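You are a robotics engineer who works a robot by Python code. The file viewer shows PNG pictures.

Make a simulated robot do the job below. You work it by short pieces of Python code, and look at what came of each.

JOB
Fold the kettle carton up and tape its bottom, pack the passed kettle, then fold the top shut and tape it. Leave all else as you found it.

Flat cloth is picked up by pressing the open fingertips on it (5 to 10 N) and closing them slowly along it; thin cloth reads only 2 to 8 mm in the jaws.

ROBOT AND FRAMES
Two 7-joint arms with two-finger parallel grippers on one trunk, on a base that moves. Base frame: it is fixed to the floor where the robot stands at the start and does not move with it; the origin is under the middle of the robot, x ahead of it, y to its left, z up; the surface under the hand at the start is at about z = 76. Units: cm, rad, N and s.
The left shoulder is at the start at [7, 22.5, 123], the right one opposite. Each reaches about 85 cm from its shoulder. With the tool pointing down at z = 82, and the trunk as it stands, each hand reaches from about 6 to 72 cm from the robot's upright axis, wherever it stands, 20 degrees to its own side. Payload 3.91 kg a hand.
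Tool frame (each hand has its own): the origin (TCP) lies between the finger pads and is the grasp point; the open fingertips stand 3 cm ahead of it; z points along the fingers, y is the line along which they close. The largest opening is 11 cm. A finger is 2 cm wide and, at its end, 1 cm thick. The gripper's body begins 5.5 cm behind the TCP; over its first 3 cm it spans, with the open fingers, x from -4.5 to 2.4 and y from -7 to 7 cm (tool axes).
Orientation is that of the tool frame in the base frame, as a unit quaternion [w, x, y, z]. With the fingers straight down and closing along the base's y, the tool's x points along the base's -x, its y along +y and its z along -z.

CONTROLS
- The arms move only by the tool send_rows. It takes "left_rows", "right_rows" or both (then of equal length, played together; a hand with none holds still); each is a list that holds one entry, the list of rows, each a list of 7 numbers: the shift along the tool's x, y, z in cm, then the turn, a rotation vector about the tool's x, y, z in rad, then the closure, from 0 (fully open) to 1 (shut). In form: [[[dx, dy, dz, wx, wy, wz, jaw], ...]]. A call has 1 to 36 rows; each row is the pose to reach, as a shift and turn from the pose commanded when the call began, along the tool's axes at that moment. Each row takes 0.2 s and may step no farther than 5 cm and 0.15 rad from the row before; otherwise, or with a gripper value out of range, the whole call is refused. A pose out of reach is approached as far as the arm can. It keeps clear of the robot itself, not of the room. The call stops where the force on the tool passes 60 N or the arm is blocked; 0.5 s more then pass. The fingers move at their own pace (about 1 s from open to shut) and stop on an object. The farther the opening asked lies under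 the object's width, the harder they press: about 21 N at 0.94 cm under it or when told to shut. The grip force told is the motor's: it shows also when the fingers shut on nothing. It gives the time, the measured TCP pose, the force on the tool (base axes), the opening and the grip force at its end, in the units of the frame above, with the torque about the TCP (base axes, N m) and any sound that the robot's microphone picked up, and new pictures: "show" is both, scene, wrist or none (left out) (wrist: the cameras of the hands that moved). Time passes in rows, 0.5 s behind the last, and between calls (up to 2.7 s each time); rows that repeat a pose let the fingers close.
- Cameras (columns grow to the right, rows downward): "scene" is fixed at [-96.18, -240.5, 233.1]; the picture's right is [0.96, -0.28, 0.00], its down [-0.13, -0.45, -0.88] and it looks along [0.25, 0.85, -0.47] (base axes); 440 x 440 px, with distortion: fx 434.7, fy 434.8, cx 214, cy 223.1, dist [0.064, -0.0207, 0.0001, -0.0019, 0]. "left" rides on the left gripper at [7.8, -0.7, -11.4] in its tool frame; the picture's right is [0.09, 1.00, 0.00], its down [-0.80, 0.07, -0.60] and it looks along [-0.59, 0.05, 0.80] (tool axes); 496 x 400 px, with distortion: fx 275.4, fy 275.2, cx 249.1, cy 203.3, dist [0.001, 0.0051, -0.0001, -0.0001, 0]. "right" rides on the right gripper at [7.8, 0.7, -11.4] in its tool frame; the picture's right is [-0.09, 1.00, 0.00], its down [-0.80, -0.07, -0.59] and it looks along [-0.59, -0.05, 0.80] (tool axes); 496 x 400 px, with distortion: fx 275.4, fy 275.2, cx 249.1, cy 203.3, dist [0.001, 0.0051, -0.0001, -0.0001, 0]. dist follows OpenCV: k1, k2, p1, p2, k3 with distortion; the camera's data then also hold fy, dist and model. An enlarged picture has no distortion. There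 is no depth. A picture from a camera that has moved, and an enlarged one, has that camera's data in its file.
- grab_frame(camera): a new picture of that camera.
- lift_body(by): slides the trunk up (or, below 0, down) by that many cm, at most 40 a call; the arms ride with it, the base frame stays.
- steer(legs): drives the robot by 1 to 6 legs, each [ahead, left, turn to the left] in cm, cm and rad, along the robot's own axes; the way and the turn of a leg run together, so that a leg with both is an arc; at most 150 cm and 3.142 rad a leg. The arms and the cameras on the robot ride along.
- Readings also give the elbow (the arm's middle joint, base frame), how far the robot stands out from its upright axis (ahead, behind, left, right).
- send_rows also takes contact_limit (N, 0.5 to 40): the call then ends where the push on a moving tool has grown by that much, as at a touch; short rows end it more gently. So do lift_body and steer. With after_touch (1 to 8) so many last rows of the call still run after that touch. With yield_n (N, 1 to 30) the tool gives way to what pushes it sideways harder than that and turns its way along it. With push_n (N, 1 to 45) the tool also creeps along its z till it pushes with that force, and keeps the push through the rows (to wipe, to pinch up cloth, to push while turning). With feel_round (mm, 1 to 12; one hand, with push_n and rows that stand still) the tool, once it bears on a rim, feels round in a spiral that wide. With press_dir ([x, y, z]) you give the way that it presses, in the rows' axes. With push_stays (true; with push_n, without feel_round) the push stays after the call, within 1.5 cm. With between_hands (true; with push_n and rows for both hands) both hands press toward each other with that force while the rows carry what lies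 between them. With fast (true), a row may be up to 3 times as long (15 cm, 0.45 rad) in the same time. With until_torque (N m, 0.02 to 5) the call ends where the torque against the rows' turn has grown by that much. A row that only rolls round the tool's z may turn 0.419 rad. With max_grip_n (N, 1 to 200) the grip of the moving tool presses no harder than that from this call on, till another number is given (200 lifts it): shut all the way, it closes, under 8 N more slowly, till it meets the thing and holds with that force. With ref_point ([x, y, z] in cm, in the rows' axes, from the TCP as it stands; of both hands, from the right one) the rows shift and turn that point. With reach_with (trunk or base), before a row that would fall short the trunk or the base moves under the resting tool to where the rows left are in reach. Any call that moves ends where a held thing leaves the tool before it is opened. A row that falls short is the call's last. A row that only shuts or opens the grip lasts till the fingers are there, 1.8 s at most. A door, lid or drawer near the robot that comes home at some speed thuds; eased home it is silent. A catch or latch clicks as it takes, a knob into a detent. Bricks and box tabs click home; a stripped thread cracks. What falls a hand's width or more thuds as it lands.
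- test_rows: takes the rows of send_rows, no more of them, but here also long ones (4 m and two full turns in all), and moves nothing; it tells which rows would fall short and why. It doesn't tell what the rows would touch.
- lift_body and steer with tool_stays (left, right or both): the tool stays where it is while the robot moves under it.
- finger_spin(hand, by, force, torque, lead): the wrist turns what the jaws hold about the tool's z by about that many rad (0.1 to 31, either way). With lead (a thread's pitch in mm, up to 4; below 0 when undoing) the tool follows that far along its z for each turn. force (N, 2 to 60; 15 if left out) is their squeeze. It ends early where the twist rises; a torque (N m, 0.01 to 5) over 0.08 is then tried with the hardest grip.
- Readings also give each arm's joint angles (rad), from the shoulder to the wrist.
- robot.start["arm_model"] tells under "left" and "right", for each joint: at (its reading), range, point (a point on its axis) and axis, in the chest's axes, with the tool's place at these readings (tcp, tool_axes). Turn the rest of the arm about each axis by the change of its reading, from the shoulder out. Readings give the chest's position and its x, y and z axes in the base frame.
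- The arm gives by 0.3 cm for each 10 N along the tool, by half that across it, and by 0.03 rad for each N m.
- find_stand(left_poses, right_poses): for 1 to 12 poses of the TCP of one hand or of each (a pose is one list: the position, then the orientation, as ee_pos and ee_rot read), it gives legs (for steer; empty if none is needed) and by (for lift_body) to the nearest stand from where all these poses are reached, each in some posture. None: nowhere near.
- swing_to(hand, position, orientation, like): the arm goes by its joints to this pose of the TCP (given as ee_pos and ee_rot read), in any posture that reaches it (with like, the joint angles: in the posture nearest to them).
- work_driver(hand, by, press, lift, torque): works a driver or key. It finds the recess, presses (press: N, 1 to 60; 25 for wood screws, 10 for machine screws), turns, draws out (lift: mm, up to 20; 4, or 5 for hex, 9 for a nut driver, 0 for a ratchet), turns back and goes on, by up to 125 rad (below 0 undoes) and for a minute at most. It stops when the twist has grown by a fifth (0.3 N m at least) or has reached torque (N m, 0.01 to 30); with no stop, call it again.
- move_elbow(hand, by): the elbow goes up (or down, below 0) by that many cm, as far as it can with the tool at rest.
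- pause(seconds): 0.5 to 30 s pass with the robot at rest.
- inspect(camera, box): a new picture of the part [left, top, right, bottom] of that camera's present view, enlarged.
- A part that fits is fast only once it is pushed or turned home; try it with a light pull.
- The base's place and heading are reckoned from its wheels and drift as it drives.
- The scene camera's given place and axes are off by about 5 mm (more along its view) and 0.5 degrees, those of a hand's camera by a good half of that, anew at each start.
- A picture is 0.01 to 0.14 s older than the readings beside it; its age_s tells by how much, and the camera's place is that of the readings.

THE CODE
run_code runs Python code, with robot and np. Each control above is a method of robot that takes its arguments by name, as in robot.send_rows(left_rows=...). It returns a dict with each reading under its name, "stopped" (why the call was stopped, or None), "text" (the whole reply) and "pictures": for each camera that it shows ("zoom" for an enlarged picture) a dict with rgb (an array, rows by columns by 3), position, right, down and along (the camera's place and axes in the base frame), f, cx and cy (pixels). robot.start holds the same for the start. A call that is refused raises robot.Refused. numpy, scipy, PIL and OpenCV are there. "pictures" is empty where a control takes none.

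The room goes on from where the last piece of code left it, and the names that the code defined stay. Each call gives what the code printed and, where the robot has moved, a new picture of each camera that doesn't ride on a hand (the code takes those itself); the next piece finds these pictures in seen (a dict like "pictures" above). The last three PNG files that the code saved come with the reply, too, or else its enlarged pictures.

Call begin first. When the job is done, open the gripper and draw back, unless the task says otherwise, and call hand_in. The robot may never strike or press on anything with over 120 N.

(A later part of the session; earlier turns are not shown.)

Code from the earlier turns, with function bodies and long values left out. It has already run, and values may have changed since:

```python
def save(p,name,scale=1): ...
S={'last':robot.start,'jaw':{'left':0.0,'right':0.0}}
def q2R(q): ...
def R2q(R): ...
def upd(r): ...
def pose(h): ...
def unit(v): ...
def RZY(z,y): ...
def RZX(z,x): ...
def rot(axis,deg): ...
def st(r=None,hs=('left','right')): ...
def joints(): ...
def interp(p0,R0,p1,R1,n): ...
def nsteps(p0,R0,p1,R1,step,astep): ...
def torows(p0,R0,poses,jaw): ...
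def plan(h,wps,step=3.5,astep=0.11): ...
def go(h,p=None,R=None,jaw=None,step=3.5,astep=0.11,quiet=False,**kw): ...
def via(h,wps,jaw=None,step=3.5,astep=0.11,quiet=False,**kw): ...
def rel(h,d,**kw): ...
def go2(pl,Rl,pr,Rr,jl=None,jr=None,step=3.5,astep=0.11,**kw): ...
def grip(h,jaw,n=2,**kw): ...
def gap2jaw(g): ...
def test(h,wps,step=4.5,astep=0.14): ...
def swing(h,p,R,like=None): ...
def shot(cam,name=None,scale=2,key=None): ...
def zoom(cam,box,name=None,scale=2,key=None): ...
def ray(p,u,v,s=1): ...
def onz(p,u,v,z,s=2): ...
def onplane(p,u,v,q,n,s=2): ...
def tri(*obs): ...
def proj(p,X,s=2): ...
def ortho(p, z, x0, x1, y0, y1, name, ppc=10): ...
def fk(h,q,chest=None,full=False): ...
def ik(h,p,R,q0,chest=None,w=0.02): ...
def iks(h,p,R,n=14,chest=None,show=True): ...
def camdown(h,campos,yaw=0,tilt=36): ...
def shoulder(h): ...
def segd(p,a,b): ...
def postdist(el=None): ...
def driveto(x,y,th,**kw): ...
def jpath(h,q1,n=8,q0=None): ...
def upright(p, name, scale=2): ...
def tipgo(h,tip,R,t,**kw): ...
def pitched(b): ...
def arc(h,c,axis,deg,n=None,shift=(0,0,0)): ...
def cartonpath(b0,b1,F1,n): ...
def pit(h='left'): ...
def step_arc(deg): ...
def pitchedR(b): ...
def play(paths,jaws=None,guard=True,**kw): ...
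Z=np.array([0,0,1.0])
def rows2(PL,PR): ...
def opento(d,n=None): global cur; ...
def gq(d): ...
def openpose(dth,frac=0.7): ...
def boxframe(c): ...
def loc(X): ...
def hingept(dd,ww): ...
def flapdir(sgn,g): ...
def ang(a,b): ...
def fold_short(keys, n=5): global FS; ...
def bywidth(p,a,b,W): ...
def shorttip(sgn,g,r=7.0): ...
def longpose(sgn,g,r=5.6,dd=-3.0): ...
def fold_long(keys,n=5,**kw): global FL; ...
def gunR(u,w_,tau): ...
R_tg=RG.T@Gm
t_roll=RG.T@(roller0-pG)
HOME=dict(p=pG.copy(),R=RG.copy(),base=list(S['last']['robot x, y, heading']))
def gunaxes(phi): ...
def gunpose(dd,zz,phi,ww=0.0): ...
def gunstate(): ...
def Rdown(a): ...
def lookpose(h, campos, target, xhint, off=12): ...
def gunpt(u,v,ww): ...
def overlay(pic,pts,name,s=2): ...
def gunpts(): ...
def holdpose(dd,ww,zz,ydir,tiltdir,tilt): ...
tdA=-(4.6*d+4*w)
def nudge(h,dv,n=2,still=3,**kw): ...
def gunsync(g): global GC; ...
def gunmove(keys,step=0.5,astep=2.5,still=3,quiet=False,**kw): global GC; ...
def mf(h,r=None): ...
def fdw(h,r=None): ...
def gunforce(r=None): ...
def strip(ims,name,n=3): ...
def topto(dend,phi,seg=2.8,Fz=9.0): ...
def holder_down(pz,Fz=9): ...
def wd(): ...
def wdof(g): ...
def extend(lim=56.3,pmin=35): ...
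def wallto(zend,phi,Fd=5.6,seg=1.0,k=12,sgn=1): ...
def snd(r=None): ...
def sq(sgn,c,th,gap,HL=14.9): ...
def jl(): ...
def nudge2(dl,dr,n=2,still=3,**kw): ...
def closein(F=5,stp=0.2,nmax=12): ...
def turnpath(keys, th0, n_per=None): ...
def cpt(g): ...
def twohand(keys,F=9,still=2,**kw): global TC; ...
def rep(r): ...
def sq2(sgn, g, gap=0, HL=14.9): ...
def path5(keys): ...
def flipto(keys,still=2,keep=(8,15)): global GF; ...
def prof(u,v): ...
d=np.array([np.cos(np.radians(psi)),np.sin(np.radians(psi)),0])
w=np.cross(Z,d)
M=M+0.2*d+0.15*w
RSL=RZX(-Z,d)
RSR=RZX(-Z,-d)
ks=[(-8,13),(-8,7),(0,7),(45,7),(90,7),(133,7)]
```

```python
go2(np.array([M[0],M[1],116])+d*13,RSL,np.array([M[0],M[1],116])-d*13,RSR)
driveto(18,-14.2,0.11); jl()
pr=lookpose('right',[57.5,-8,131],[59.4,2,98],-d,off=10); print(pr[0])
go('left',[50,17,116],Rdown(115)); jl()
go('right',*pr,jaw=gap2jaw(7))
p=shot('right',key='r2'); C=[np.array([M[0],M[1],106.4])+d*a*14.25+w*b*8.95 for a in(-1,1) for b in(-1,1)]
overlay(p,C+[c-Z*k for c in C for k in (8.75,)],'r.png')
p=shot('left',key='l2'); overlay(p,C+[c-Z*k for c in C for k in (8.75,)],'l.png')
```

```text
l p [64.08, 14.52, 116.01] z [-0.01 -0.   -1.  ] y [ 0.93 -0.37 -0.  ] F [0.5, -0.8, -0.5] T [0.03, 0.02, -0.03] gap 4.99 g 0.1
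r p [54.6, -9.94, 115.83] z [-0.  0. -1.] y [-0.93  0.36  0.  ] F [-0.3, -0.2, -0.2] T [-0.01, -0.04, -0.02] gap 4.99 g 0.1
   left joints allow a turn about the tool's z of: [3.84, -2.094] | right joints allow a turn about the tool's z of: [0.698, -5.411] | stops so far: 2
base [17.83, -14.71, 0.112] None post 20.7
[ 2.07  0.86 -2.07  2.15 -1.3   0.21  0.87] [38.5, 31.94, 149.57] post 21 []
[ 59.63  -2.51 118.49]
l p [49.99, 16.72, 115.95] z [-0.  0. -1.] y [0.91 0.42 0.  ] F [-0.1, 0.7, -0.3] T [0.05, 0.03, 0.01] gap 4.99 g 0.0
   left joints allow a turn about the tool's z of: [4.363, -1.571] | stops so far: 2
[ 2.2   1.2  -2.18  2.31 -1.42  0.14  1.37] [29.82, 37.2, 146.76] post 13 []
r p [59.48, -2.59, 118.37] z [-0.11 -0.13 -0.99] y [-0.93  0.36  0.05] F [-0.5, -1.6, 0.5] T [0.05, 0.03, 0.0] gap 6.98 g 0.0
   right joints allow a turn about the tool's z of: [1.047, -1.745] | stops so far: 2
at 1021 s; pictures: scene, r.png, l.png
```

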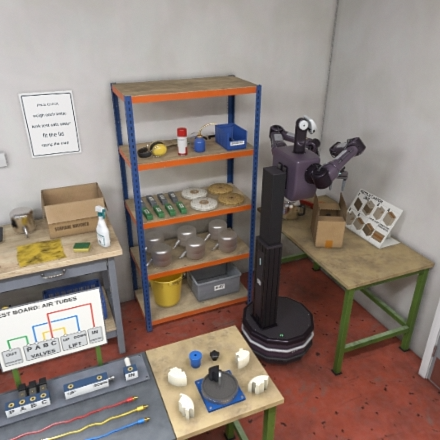

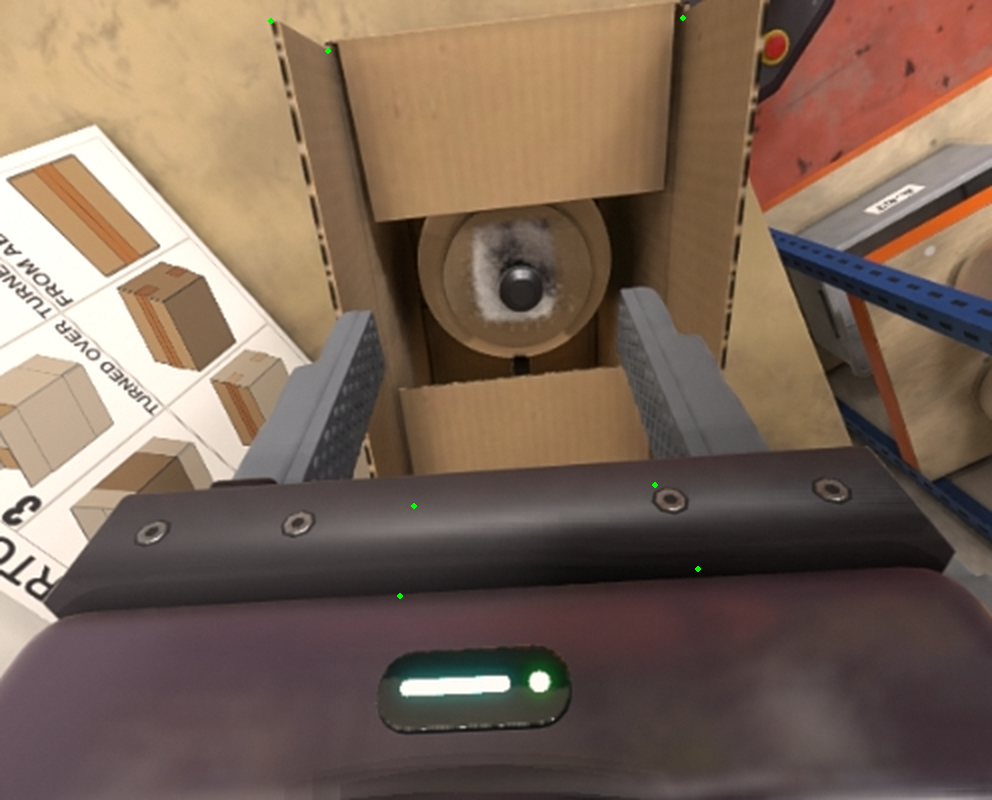

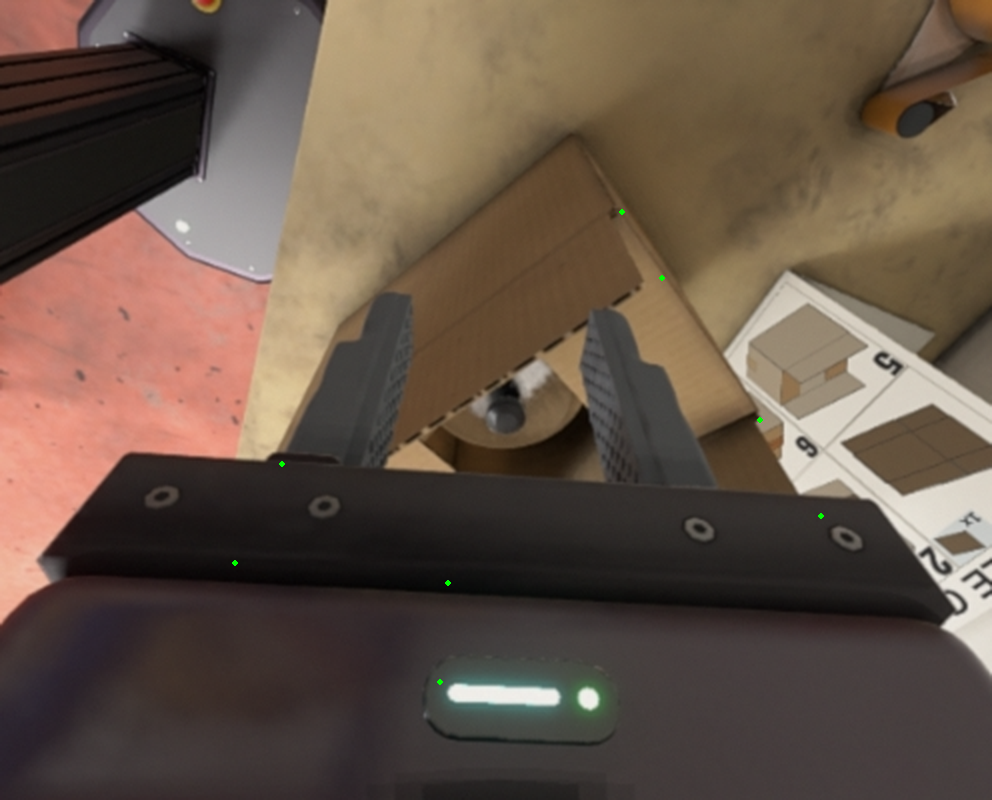

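```python
M=M-0.3*d+0.2*w; M[2]=97.7
gs=[(-10,13),(-10,5.6),(0,5.6),(30,5.6),(60,5.6),(92,5.6)]
print(robot.test_rows(**rows2([longpose(1,g,r) for g,r in gs],[longpose(-1,g,r) for g,r in gs]))['text'])
r=go2(*longpose(1,-10,13.5),*longpose(-1,-10,13.5),jl=gap2jaw(7),jr=gap2jaw(7)); jl()
```

```text
every row is in reach
l p [47.09, 3.39, 114.28] z [-0.   -0.01 -1.  ] y [ 0.36  0.93 -0.01] F [0.0, 0.3, 0.4] T [-0.01, 0.02, 0.01] gap 6.99 g 0.1
r p [68.83, -4.82, 114.07] z [-0.01 -0.   -1.  ] y [-0.36 -0.93  0.  ] F [0.1, -0.2, -0.1] T [-0.02, -0.02, 0.03] gap 6.98 g 0.1
   left joints allow a turn about the tool's z of: [5.76, -0.349] | right joints allow a turn about the tool's z of: [2.793, -3.665] | stops so far: 2
[ 2.02  0.76 -2.01  2.44 -1.25  0.12  2.72] [41.14, 29.94, 149.49] post 23 []
at 1026 s; pictures: scene
```

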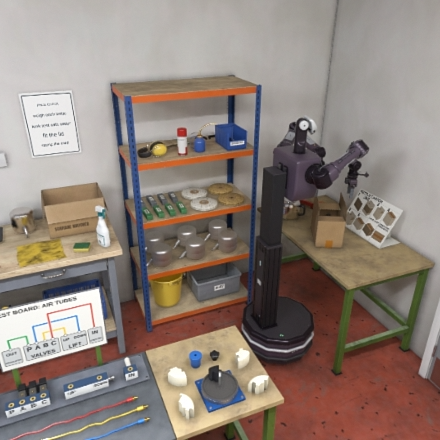

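```python
r=go2(*longpose(1,-10),*longpose(-1,-10),step=1.5); FL=(-10,-10)
fold_long([(0,0),(15,15),(30,30),(45,45),(60,60)]); jl()
shot('left','l.png'); shot('right','r.png'); zoom('scene',[305,185,365,255],'z.png')
```

```text
l p [47.26, 3.79, 106.11] z [ 0.  0. -1.] y [0.36 0.93 0.  ] F [-0.2, 0.2, -0.4] T [0.0, -0.02, 0.01] gap 6.99 g 0.0
r p [68.87, -4.81, 106.2] z [ 0.    0.01 -1.  ] y [-0.36 -0.93 -0.01] F [0.3, 0.9, -0.6] T [-0.02, -0.05, 0.0] gap 6.98 g 0.1
   left joints allow a turn about the tool's z of: [5.76, -0.349] | right joints allow a turn about the tool's z of: [2.967, -3.491] | stops so far: 2
(0, 0) L d,w,z [-0.19  1.32  0.2 ] R [ 0.22 -2.49  1.2 ] None False
(15, 15) L d,w,z [0.07 6.46 1.6 ] R [ 0.25 -6.45  1.3 ] None False
(30, 30) L d,w,z [-0.06  8.45  3.1 ] R [ 0.47 -6.47  4.1 ] None False
(45, 45) L d,w,z [-0.54  5.26  3.6 ] R [ 1.57 -7.65  2.4 ] None False
(60, 60) L d,w,z [-0.48  5.39  4.6 ] R [ 2.34 -5.74  4.  ] None False
[ 1.7   0.72 -2.16  2.24 -0.94 -0.43  2.47] [43.94, 29.4, 141.98] post 24 []
at 1036 s; pictures: scene, l.png, r.png, z.png
```

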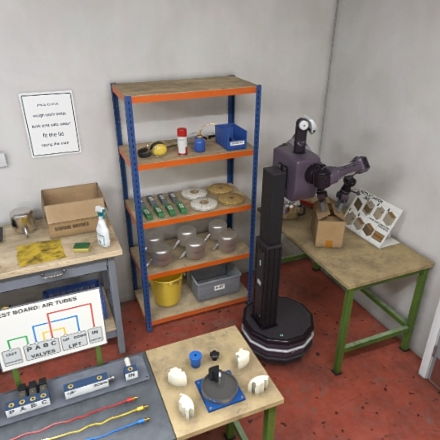

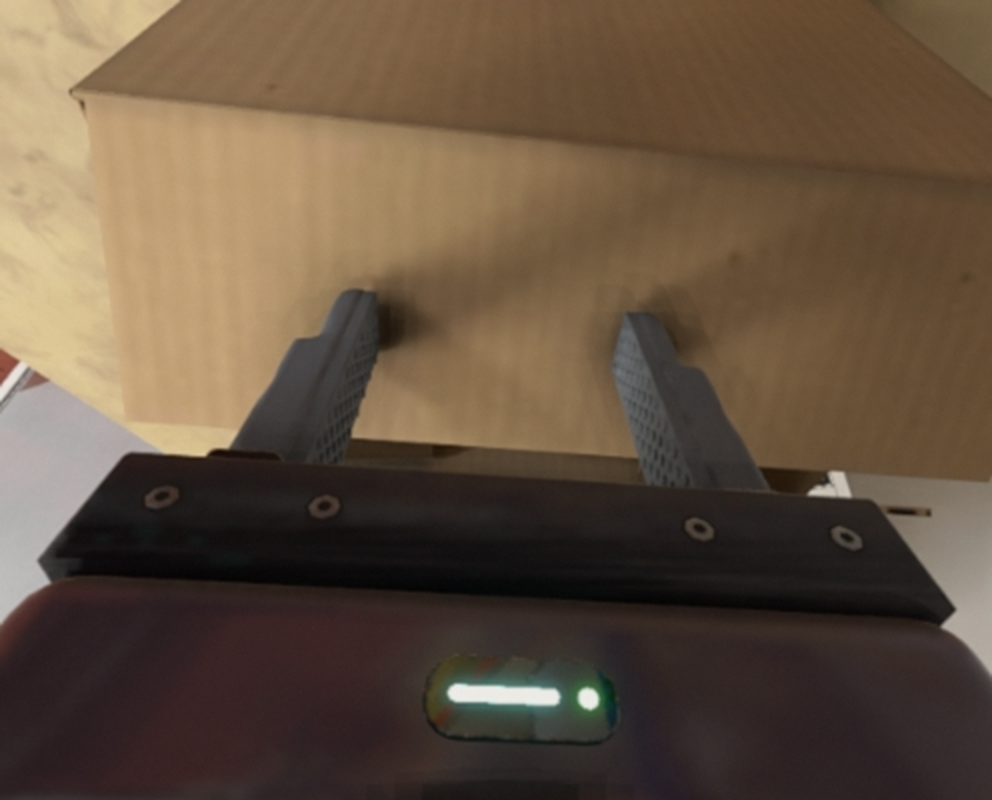

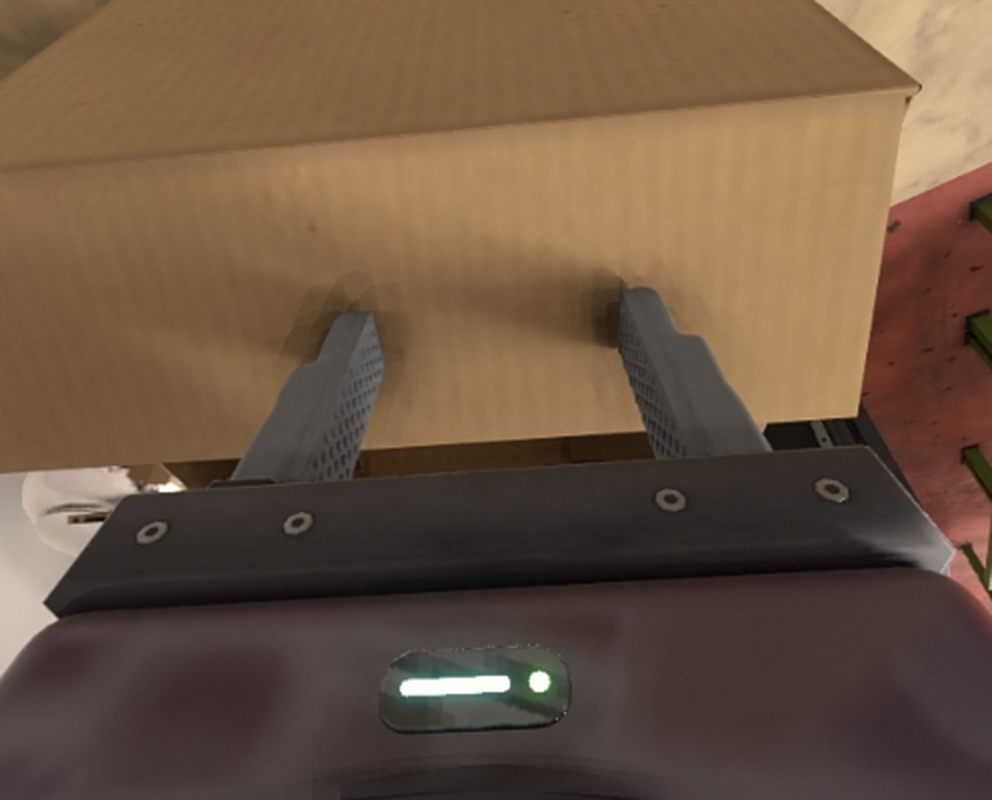

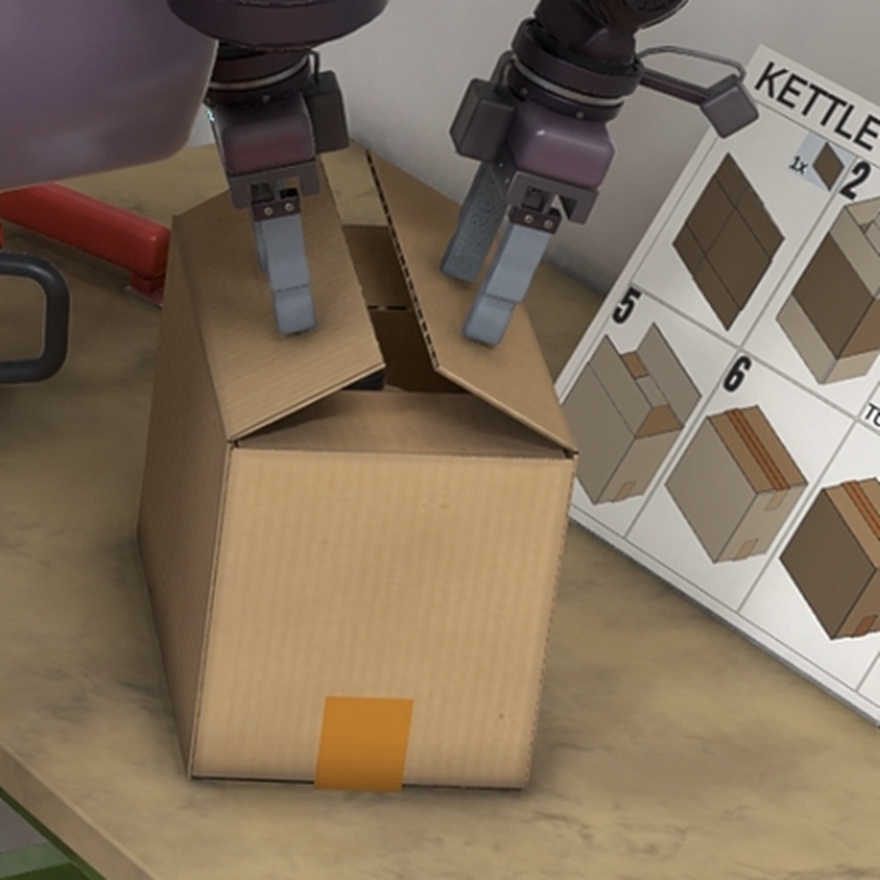

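```python
for g in (75,84,88,90,92,94):
    fold_long([(g,g)],n=3)
    if min(mf('left')[2],mf('right')[2])>10.5 or S['last']['stopped']: break
print([loc(pose(h)[0]+pose(h)[1]@np.array([1,0,3.])) for h in('left','right')])
r=upd(robot.pause(seconds=12)); print(fdw('left'),fdw('right'))
a=zoom('scene',[305,195,365,255],'z0.png')
fold_long([(75,75),(60,60)],n=3)
r=go2(longpose(1,60)[0]+Z*8+w*2,None,longpose(-1,60)[0]+Z*8-w*2,None,step=2)
zoom('scene',[305,195,365,255],'z.png')
```

```text
(75, 75) L d,w,z [-0.48  2.07  5.7 ] R [ 2.95 -2.07  5.6 ] None False
(84, 84) L d,w,z [-1.71 -1.95  9.5 ] R [3.64 1.41 9.2 ] None False
(88, 88) L d,w,z [ 0.8  -3.44  9.2 ] R [1.62 2.45 8.4 ] None False
(90, 90) L d,w,z [-1.55 -2.64  8.7 ] R [1.18 3.03 8.5 ] None False
(92, 92) L d,w,z [0.14 0.48 7.2 ] R [2.75 3.43 7.9 ] None False
(94, 94) L d,w,z [-1.02  1.53  7.  ] R [2.43 3.41 7.1 ] None False
[array([-3.01,  5.29, 97.54]), array([-3.03, -5.27, 97.54])]
[-1.23  2.06  6.08] [2.08 2.34 6.05]
(75, 75) L d,w,z [ 0.18 -0.47  0.9 ] R [0.88 0.23 0.9 ] None False
(60, 60) L d,w,z [ 1.14  0.66 -0.8 ] R [-0.38 -0.68  0.4 ] None False
l p [50.45, 2.25, 111.25] z [ 0.23 -0.09 -0.97] y [0.36 0.93 0.  ] F [-0.2, -0.5, 0.6] T [-0.01, 0.01, 0.0] gap 6.99 g 0.0
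r p [65.14, -3.43, 111.27] z [-0.22  0.09 -0.97] y [-0.36 -0.93 -0.  ] F [-0.1, -0.6, 0.1] T [-0.02, -0.01, 0.04] gap 6.95 g 0.1
   left joints allow a turn about the tool's z of: [5.76, -0.349] | right joints allow a turn about the tool's z of: [2.967, -3.665] | stops so far: 2
at 1059 s; pictures: scene, z0.png, z.png
```

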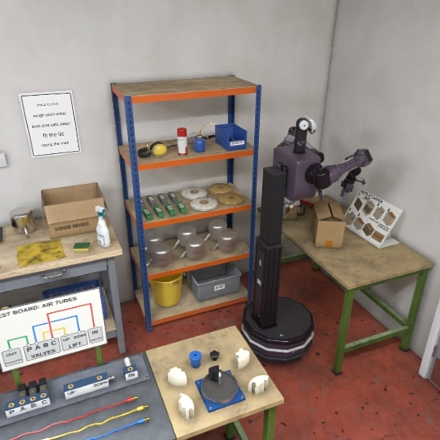

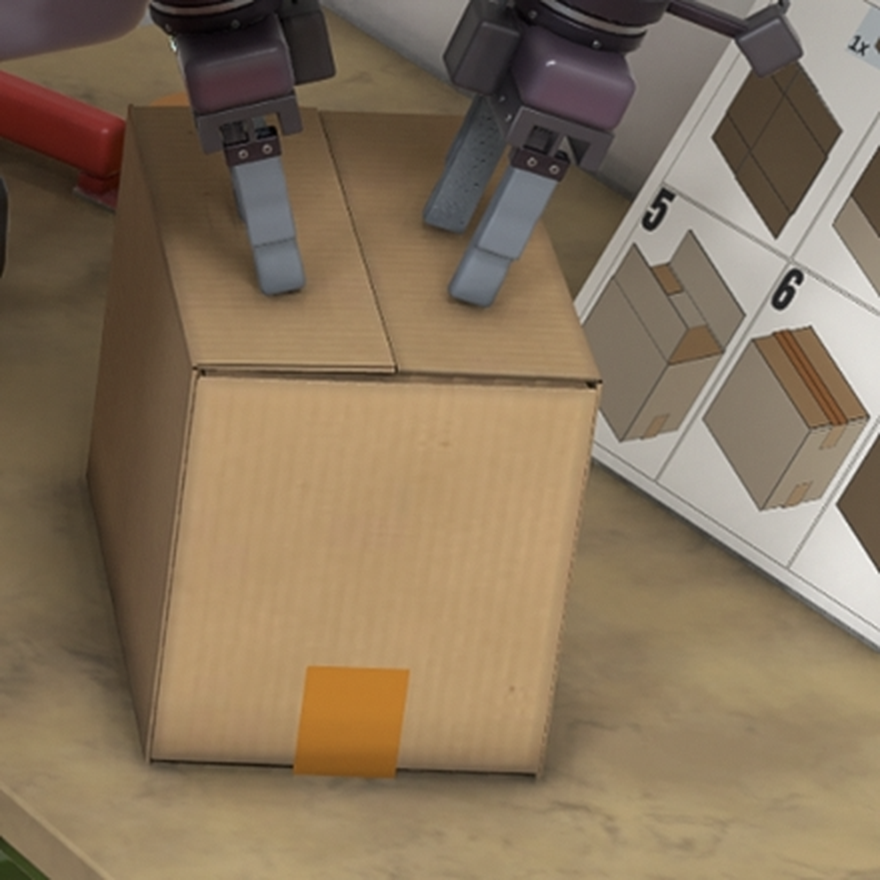

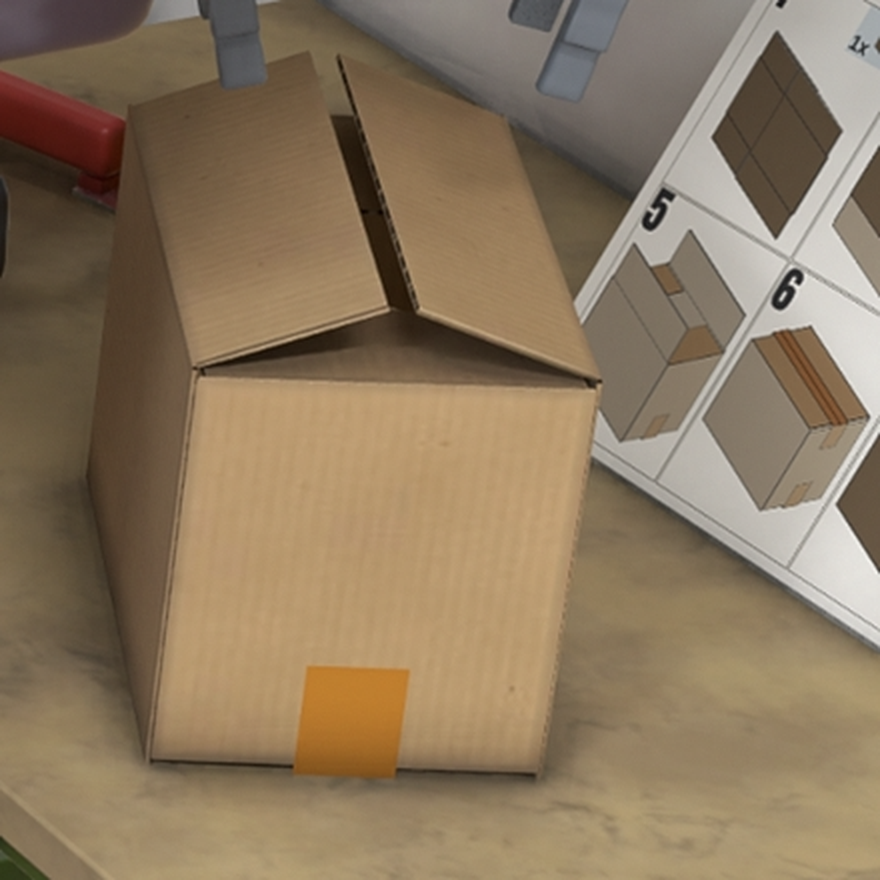

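```python
go2([58,12,116],Rdown(115),[55,-32,120],Rdown(-60),jl=gap2jaw(4.6)); jl()
driveto(24,-10,-0.08); jl(); driveto(26,4,-0.25); jl()
go('left',[72,46,112],RZX(-Z*np.cos(np.radians(-15))+np.array([0.42,-0.91,0])*np.sin(np.radians(-15)),[-0.42,0.91,0])); jl()
p=shot('left',key='gunC'); overlay(p,[np.array([70.3,55.2,78.]),np.array([77.82,45.31,82.5]),np.array([47.58,40.9,93.]),np.array([97.3,71.36,76]),np.array([67.51,61.67,78.2])],'l.png')
print(S['last']['chest position'],pose('right')[0])
```

```text
l p [58.04, 11.9, 115.95] z [ 0. -0. -1.] y [0.91 0.42 0.  ] F [-0.6, 0.5, 0.2] T [-0.05, 0.02, -0.05] gap 4.61 g 0.0
r p [54.75, -32.05, 120.07] z [ 0.01 -0.   -1.  ] y [-0.86 -0.5  -0.  ] F [-0.5, 0.7, 0.4] T [0.01, 0.01, -0.04] gap 6.95 g 0.0
   left joints allow a turn about the tool's z of: [4.538, -1.571] | right joints allow a turn about the tool's z of: [2.094, -3.84] | stops so far: 2
[ 2.06  0.88 -2.1   2.04 -1.31  0.21  1.44] [38.08, 32.29, 149.32] post 20 []
base [23.9, -9.88, -0.081] None post 29.0
[ 2.06  0.88 -2.1   2.05 -1.31  0.21  1.44] [53.17, 32.71, 149.07] post 29 []
base [25.85, 4.36, -0.247] None post 30.6
[ 2.06  0.88 -2.1   2.04 -1.31  0.21  1.44] [61.88, 41.64, 149.2] post 31 []
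l p [72.66, 35.73, 113.14] z [-0.07  0.16 -0.98] y [ 0.95  0.31 -0.01] F [0.5, -0.4, 0.1] T [0.0, -0.01, 0.0] gap 4.61 g 0.0
   left hand out of reach, approached as far as the arm can: row 3 (row 3: joint 3, 5 at its end (1 is at the shoulder); short by 3.6 cm and 0.052 rad) | left joints allow a turn about the tool's z of: [4.014, -1.745] | stops so far: 2
[ 2.37  1.28 -2.54  1.97 -1.48  0.06  1.15] [53.3, 50.25, 146.21] post 28 ['left hand out of reach, approached as far as the arm can: row 3 (row 3: joint 3, 5 at its end (1 is at the shoulder); short by 3.6 cm and 0.052 rad)']
[26.65, 4.55, 140.4] [ 54.74 -24.47 120.13]
at 1071 s; pictures: scene, l.png
```

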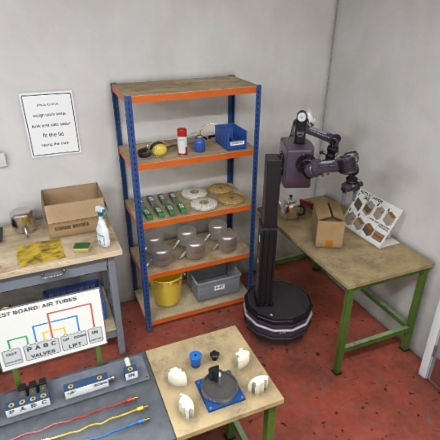

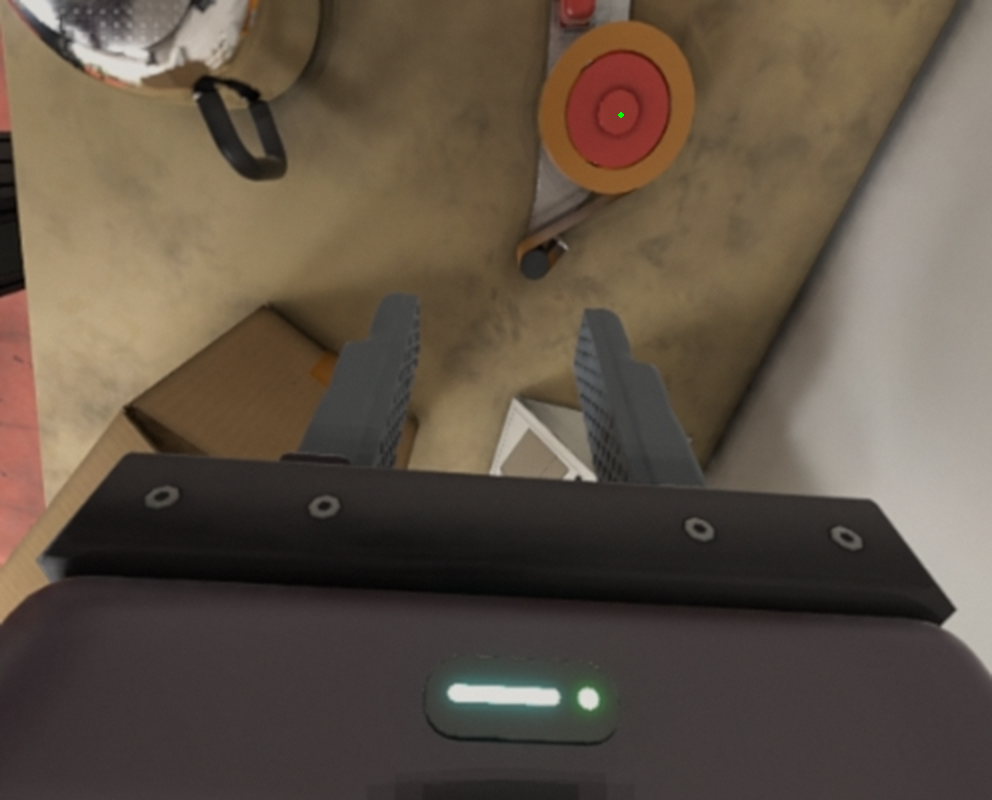

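```python
test('left',[(HOME['p']+[-2,-6,30],HOME['R']),(HOME['p']+[0,0,22],HOME['R'])])
c,Cx=np.array(S['last']['chest position']),np.array(S['last']['chest axes']).T
print('grasp, trunk 126'); iks('left',HOME['p'],HOME['R'],chest=(c+[0,0,126-c[2]],Cx),n=20)
print('above'); iks('left',HOME['p']+[0,0,22],HOME['R'],n=20);
```

```text
left hand would fall short: row 1, 2 (row 1: joint 3, 5 at its end (1 is at the shoulder); short by 11.2 cm and 0.785 rad; another posture of the arm reaches the last pose; with reach_with the robot looks for a place from which the rows are in reach)
grasp, trunk 126
left [ 0.07  1.51 -1.05  1.17 -0.19  0.84  0.69] margin 1.05 elbow [ 47.07  53.55 122.59]
left [-0.43  1.36 -0.24  1.1  -0.69  0.75  0.31] margin 0.73 elbow [ 44.8   53.51 119.12]
left [ 0.53  0.25  1.67  1.15 -0.41 -1.92 -2.  ] margin 0.09 elbow [ 54.7   30.34 101.2 ]
left [ 2.9   1.65  2.46  1.17 -0.29  0.83  0.62] margin 0.06 elbow [ 46.5   53.64 122.04]
above
left [ 0.39  1.74 -1.33  1.39 -0.2   0.84  0.77] margin 0.83 elbow [ 45.18  54.09 143.35]
left [ 0.06  1.76 -1.1   1.4  -0.02  0.85  0.89] margin 0.80 elbow [ 46.5   53.64 144.35]
left [-0.78  1.24  0.54  1.21 -1.17  0.54  0.11] margin 0.30 elbow [ 40.89  53.96 132.96]
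left [2.44 1.25 2.42 1.35 0.59 0.79 1.3 ] margin 0.14 elbow [ 51.86  51.37 145.56]
left [2.11 1.15 2.5  1.28 0.93 0.67 1.54] margin 0.06 elbow [ 55.4   49.46 144.6 ]
at 1071 s; pictures: scene
```

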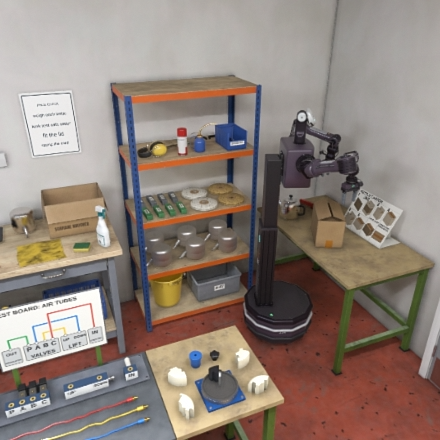

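```python
Rq=RZX([0.55,-0.2,-0.8],[-0.2,0.95,0])
test('left',[([78,34,110],Rq)]); go('left',[78,34,110],Rq); jl()
upd(robot.move_elbow(hand='left',by=-22)); jl()
test('left',[(HOME['p']+[0,-6,28],HOME['R']),(HOME['p']+[0,0,22],HOME['R'])]);
```

```text
every row is in reach
l p [78.05, 34.03, 110.08] z [ 0.56 -0.2  -0.81] y [0.83 0.17 0.53] F [-0.4, 0.3, -0.9] T [-0.03, -0.02, 0.01] gap 4.61 g 0.0
   left joints allow a turn about the tool's z of: [3.491, -2.618] | stops so far: 2
[ 1.91  1.88 -2.18  2.15 -0.74 -0.3   0.46] [39.18, 54.58, 136.89] post 23 []
[ 2.89  2.56 -2.48  2.06 -1.46 -0.66  0.12] [38.66, 42.55, 116.29] post 23 []
every row is in reach
at 1076 s; pictures: scene
```

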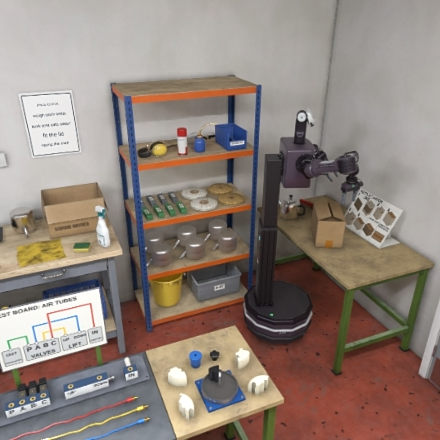

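```python
go('left',HOME['p']+[0,-6,28],HOME['R'],quiet=True); jl()
go('left',HOME['p']+[-2.1,4.5,24],HOME['R'],quiet=True); jl()
```

```text
[ 2.48  2.12 -2.31  1.51 -1.46  0.22  0.23] [37.58, 52.4, 128.21] post 23 []
[ 1.98  1.83 -2.34  1.15 -1.14  0.72  0.07] [40.62, 54.77, 136.31] post 24 []
at 1082 s; pictures: scene
```

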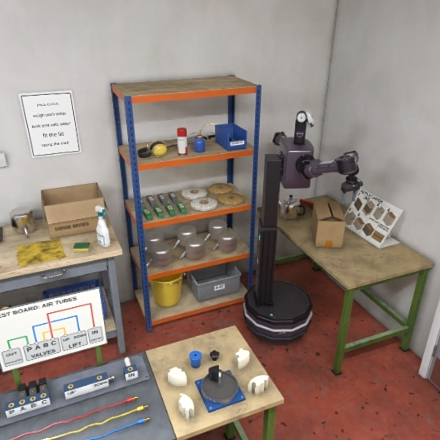

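```python
r=upd(robot.lift_body(by=126.5-S['last']['chest position'][2])); print(r['chest position'],pose('left')[0],pose('right')[0]); jl()
zt=HOME['R'][:,2]
test('left',[(HOME['p']-6*zt+[0,0,1],HOME['R']),(HOME['p'],HOME['R'])])
go('left',HOME['p']-6*zt+[0,0,1],HOME['R'],step=2); jl()
p=shot('left',key='gunD'); gu=np.array([0.42,-0.91,0]); hc=np.array([70.3,55.2,78.6])
overlay(p,[hc+gu*k for k in range(-6,8,2)]+[np.array([77.82,45.31,82.5])],'l.png')
```

```text
[26.54, 4.94, 126.74] [69.67 56.88 89.48] [ 54.72 -24.51 106.45]
[ 2.    1.83 -2.36  1.14 -1.14  0.72  0.06] [40.82, 54.49, 122.64] post 24 []
every row is in reach
l p [70.1, 55.7, 85.0] z [ 0.26 -0.56 -0.79] y [0.91 0.42 0.  ] F [0.4, 0.4, 0.1] T [0.03, -0.02, 0.02] gap 4.61 g 0.1
   left joints allow a turn about the tool's z of: [3.665, -2.618] | stops so far: 2
[ 1.88  1.73 -2.56  1.18 -0.7   0.84  0.33] [42.86, 54.51, 124.03] post 24 []
at 1086 s; pictures: scene, l.png
```

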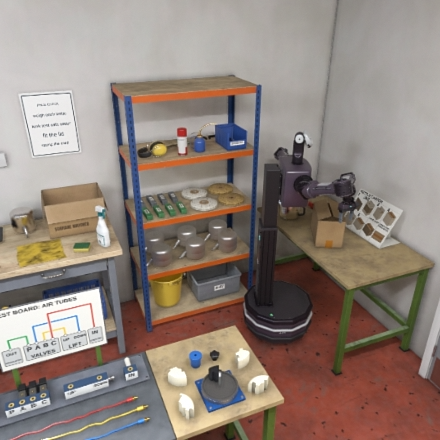

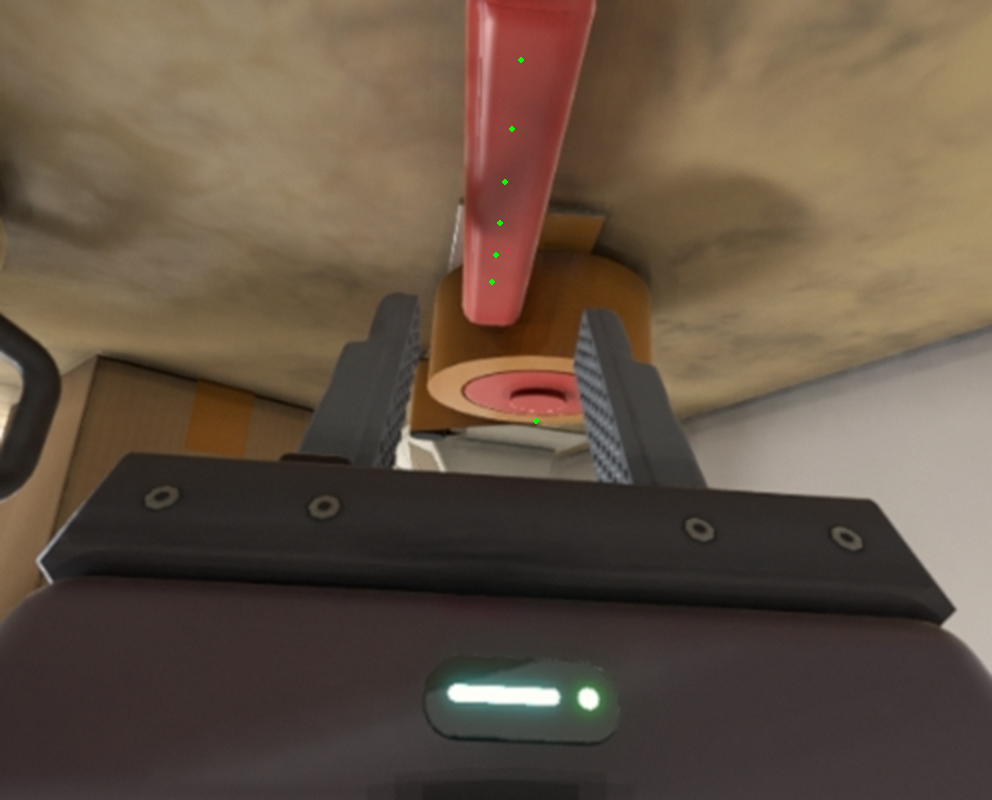

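```python
r=go('left',HOME['p']+[-0.1,0.15,0.05],HOME['R'],step=1.0); jl()
r=go('left',HOME['p']+[-0.1,0.15,0.0],HOME['R'],step=1.0); jl()
if np.linalg.norm(pose('left')[0]-HOME['p'])<0.6:
    grip('left',1.0,n=6)
    r=nudge('left',[0,0,2.5],n=4); st(r,('left',)); jl()
shot('left','l.png')
```

```text
l p [71.83, 52.51, 79.13] z [ 0.26 -0.56 -0.79] y [ 0.91  0.42 -0.  ] F [0.1, 0.1, 0.2] T [0.0, 0.0, -0.01] gap 4.61 g 0.0
   left joints allow a turn about the tool's z of: [4.014, -2.094] | stops so far: 2
[ 1.33  1.46 -2.56  1.15  0.22  0.84  0.99] [49.53, 52.6, 124.09] post 26 []
l p [71.6, 52.56, 79.28] z [ 0.26 -0.56 -0.79] y [ 0.91  0.42 -0.  ] F [0.8, -0.1, -0.9] T [0.02, -0.01, 0.01] gap 4.61 g 0.1
   left joints allow a turn about the tool's z of: [4.014, -2.094] | stops so far: 2
[ 1.32  1.48 -2.51  1.16  0.16  0.84  0.94] [48.97, 52.58, 124.09] post 26 []
l p [71.73, 52.51, 79.35] z [ 0.26 -0.56 -0.79] y [ 0.91  0.42 -0.  ] F [0.9, 0.2, 1.5] T [-0.29, -0.19, -0.03] gap 2.18 g 20.6
   left joints allow a turn about the tool's z of: [4.014, -2.094] | stops so far: 2
l p [71.57, 52.56, 81.51] z [ 0.26 -0.56 -0.79] y [ 0.91  0.42 -0.  ] F [-0.5, 0.2, -4.6] T [0.26, 0.21, 0.02] gap 2.18 g 20.8
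   left joints allow a turn about the tool's z of: [3.665, -2.269] | stops so far: 2
[ 1.49  1.6  -2.46  1.24 -0.19  0.84  0.7 ] [46.22, 53.51, 125.09] post 25 []
at 1092 s; pictures: scene, l.png
```

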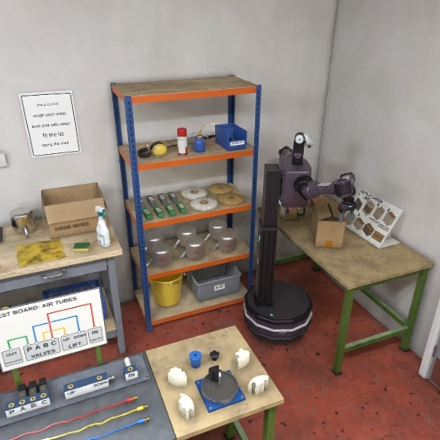

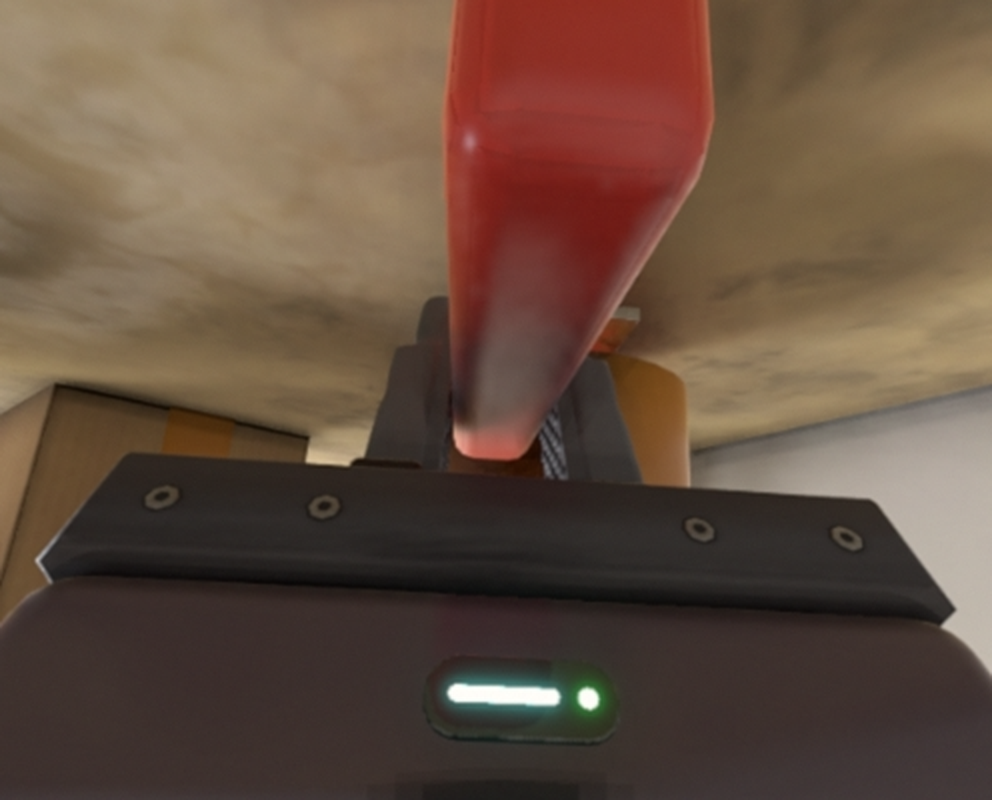

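```python
t_roll=t_roll-0.33*R_tg[:,0]
go('left',HOME['p']+[-1,-4,22],HOME['R'],quiet=True); jl()
r=upd(robot.lift_body(by=134-S['last']['chest position'][2])); print(r['chest position'],pose('left')[0])
A1=np.array([19.9,-31.3,0.735])
def virt(pR,A=A1):
    bx,by,bt=S['last']['robot x, y, heading']; Q=rot(Z,np.degrees(bt-A[2]))
    return Q@(pR[0]-[A[0],A[1],0])+[bx,by,0],Q@pR[1]
Ps=[(np.array([71,42,120.]),HOME['R']),gunpose(14,110,60,-2),virt(gunpose(9,108,75)),virt(gunpose(0,107,92))]
for p_,R_ in Ps: print(p_,'roller',p_+R_@t_roll,'wrist',p_-19*R_[:,2])
test('left',Ps)
```

```text
[ 1.41  1.99 -1.59  1.68 -1.1   0.65  0.48] [35.63, 54.8, 128.44] post 22 []
[26.7, 4.83, 133.6] [ 70.88  48.51 108.24]
[ 71.  42. 120.] roller [ 75.89  22.88 119.42] wrist [ 66.06  52.62 134.96]
[ 67.8   20.84 128.62] roller [ 65.96  14.51 110.  ] wrist [ 55.97  31.71 138.76]
[ 85.57  -6.75 127.68] roller [ 84.22  -7.65 108.  ] wrist [ 85.28   8.51 139.  ]
[ 71.1   -9.97 126.26] roller [ 75.43  -9.6  107.  ] wrist [ 67.46   4.54 137.97]
left hand would fall short: row 2, 3, 4 (row 2: joint 4, 5 at its end (1 is at the shoulder); short by 7.7 cm and 0.768 rad; another posture of the arm reaches the last pose; with reach_with the robot looks for a place from which the rows are in reach)
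at 1097 s; pictures: scene
```

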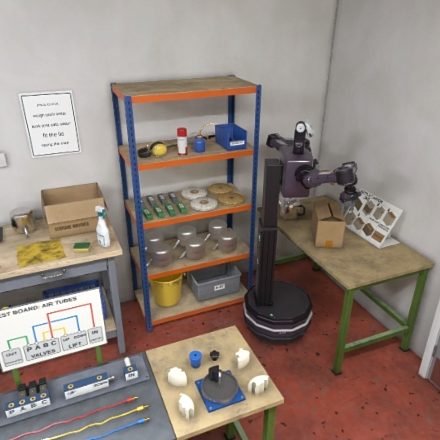

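```python
Ps=[(np.array([76,42,119.]),HOME['R']),(np.array([84,26,126.]),gunpose(14,110,60)[1]),(np.array([83,2,127.]),virt(gunpose(9,108,75))[1]),virt(gunpose(0,107,92))]
r=test('left',Ps)
if 'every row' in r['text']:
    for P_ in Ps:
        r=go('left',*P_,quiet=True); jl()
        if r['stopped'] or 'out of reach' in r['text']: break
```

```text
left hand would fall short: row 4 (row 4: joint 5, 7 at its end (1 is at the shoulder); short by 5.0 cm and 1.78 rad; another posture of the arm reaches the last pose; with reach_with the robot looks for a place from which the rows are in reach)
at 1097 s; pictures: scene
```

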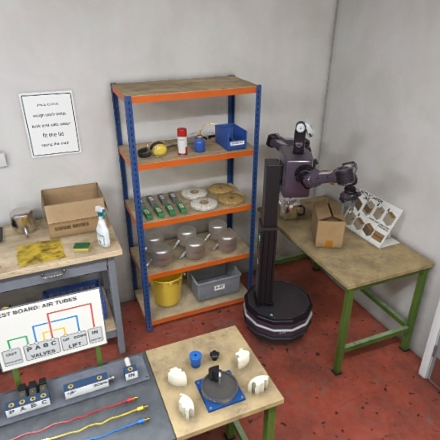

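```python
for P_ in Ps:
    r=test('left',[P_])
    if 'every row' not in r['text']: break
    r=go('left',*P_,quiet=True); jl()
    if r['stopped'] or 'out of reach' in r['text']: break
st()
```

```text
every row is in reach
[ 1.38  1.86 -1.22  1.74 -1.3   0.62  0.73] [39.46, 54.8, 136.14] post 23 []
every row is in reach
[ 1.25  1.79 -1.1   2.13 -0.64  0.21 -0.9 ] [41.77, 54.83, 136.84] post 24 []
every row is in reach
[ 1.5   0.95 -1.16  1.69 -1.08  0.45 -1.62] [62.75, 42.8, 133.5] post 31 []
every row is in reach
[ 1.51  0.75 -1.18  2.11 -1.03 -0.11 -1.35] [65.64, 37.48, 133.51] post 32 []
l p [70.87, -10.07, 126.2] z [ 0.19 -0.76 -0.62] y [-0.98 -0.22 -0.03] F [-0.3, -0.1, -4.1] T [0.07, -0.06, 0.03] gap 2.18 g 21.3
r p [54.73, -24.77, 113.52] z [ 0. -0. -1.] y [-0.99 -0.16 -0.  ] F [-0.1, 0.7, -0.3] T [0.04, -0.01, 0.02] gap 6.95 g 0.0
   left joints allow a turn about the tool's z of: [1.745, -4.363] | stops so far: 2
at 1113 s; pictures: scene
```

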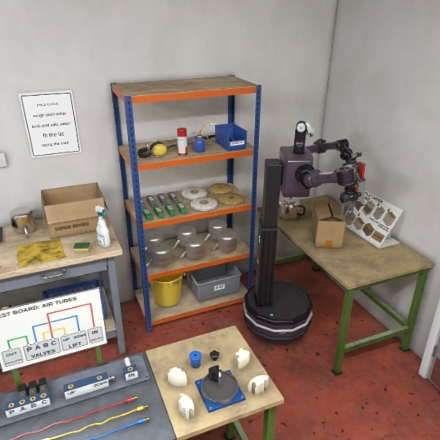

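```python
driveto(24,-14,-0.1); driveto(21,-30.5,0.25); driveto(*A1); jl()
print(gunstate(),pose('right')[0],S['last']['chest position'],'tdA',tdA)
pr=lookpose('right',[62,-36,113],[56,-6,99],[0.2,-0.5,1],off=8); print(pr[0],pr[1][:,2],pr[1][:,0])
test('right',[pr])
zoom('scene',[305,185,365,255],'z.png',key='z1')
```

```text
base [24.4, -14.47, -0.1] None post 34.3
base [20.89, -30.99, 0.253] None post 30.1
base [20.15, -31.53, 0.736] None post 15.1
[ 1.51  0.75 -1.18  2.12 -1.02 -0.12 -1.35] [14.45, 19.69, 133.18] post 15 []
[ -0.52  -0.01 106.97  92.41] [ 59.99 -23.86 113.56] [20.3, -31.22, 134.05] tdA [ 2.15 -5.71 -0.  ]
[ 58.78 -24.52 106.  ] [-0.13  0.99  0.06] [ 0.13 -0.04  0.99]
right hand would fall short: row 1 (row 1: joint 4, 5 at its end (1 is at the shoulder); short by 6.8 cm and 2.094 rad; another posture of the arm reaches the last pose; with reach_with the robot looks for a place from which the rows are in reach)
at 1119 s; pictures: scene, z.png
```

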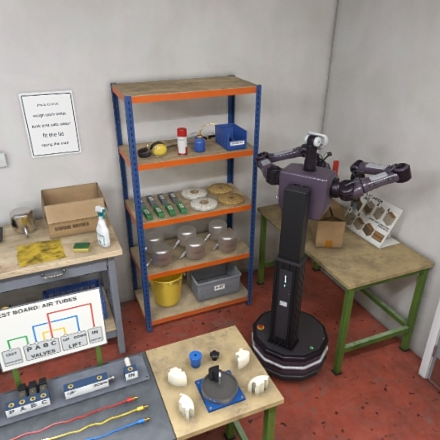

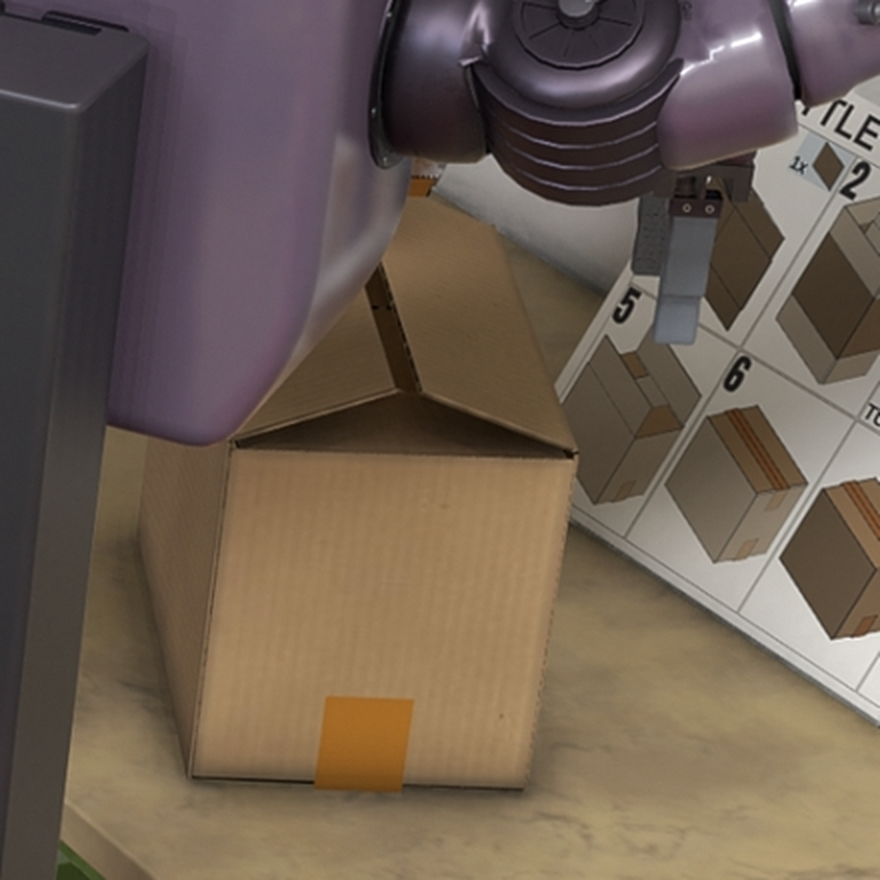

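```python
pr=lookpose('right',[63,-30,119],[56,-6,98],[0.3,-1,0],off=10); print(pr[0],pr[1][:,2],pr[1][:,0])
test('right',[pr]); go('right',*pr,jaw=0)
p=shot('right',key='r2'); C=[np.array([M[0],M[1],97.5])+d*a*14.7+w*b*9 for a in(-1,1) for b in(-1,1)]
overlay(p,C+[c-Z*21.3 for c in C[:2]]+gunpts(),'r.png')
```

```text
[ 60.36 -18.52 111.76] [-0.11  0.39 -0.91] [ 0.27 -0.87 -0.41]
every row is in reach
r p [60.26, -18.48, 111.76] z [-0.11  0.39 -0.92] y [-0.96 -0.29 -0.01] F [-0.3, 0.3, -0.3] T [0.01, -0.02, 0.01] gap 10.99 g 0.0
   right joints allow a turn about the tool's z of: [1.396, -4.538] | stops so far: 2
at 1122 s; pictures: scene, r.png
```

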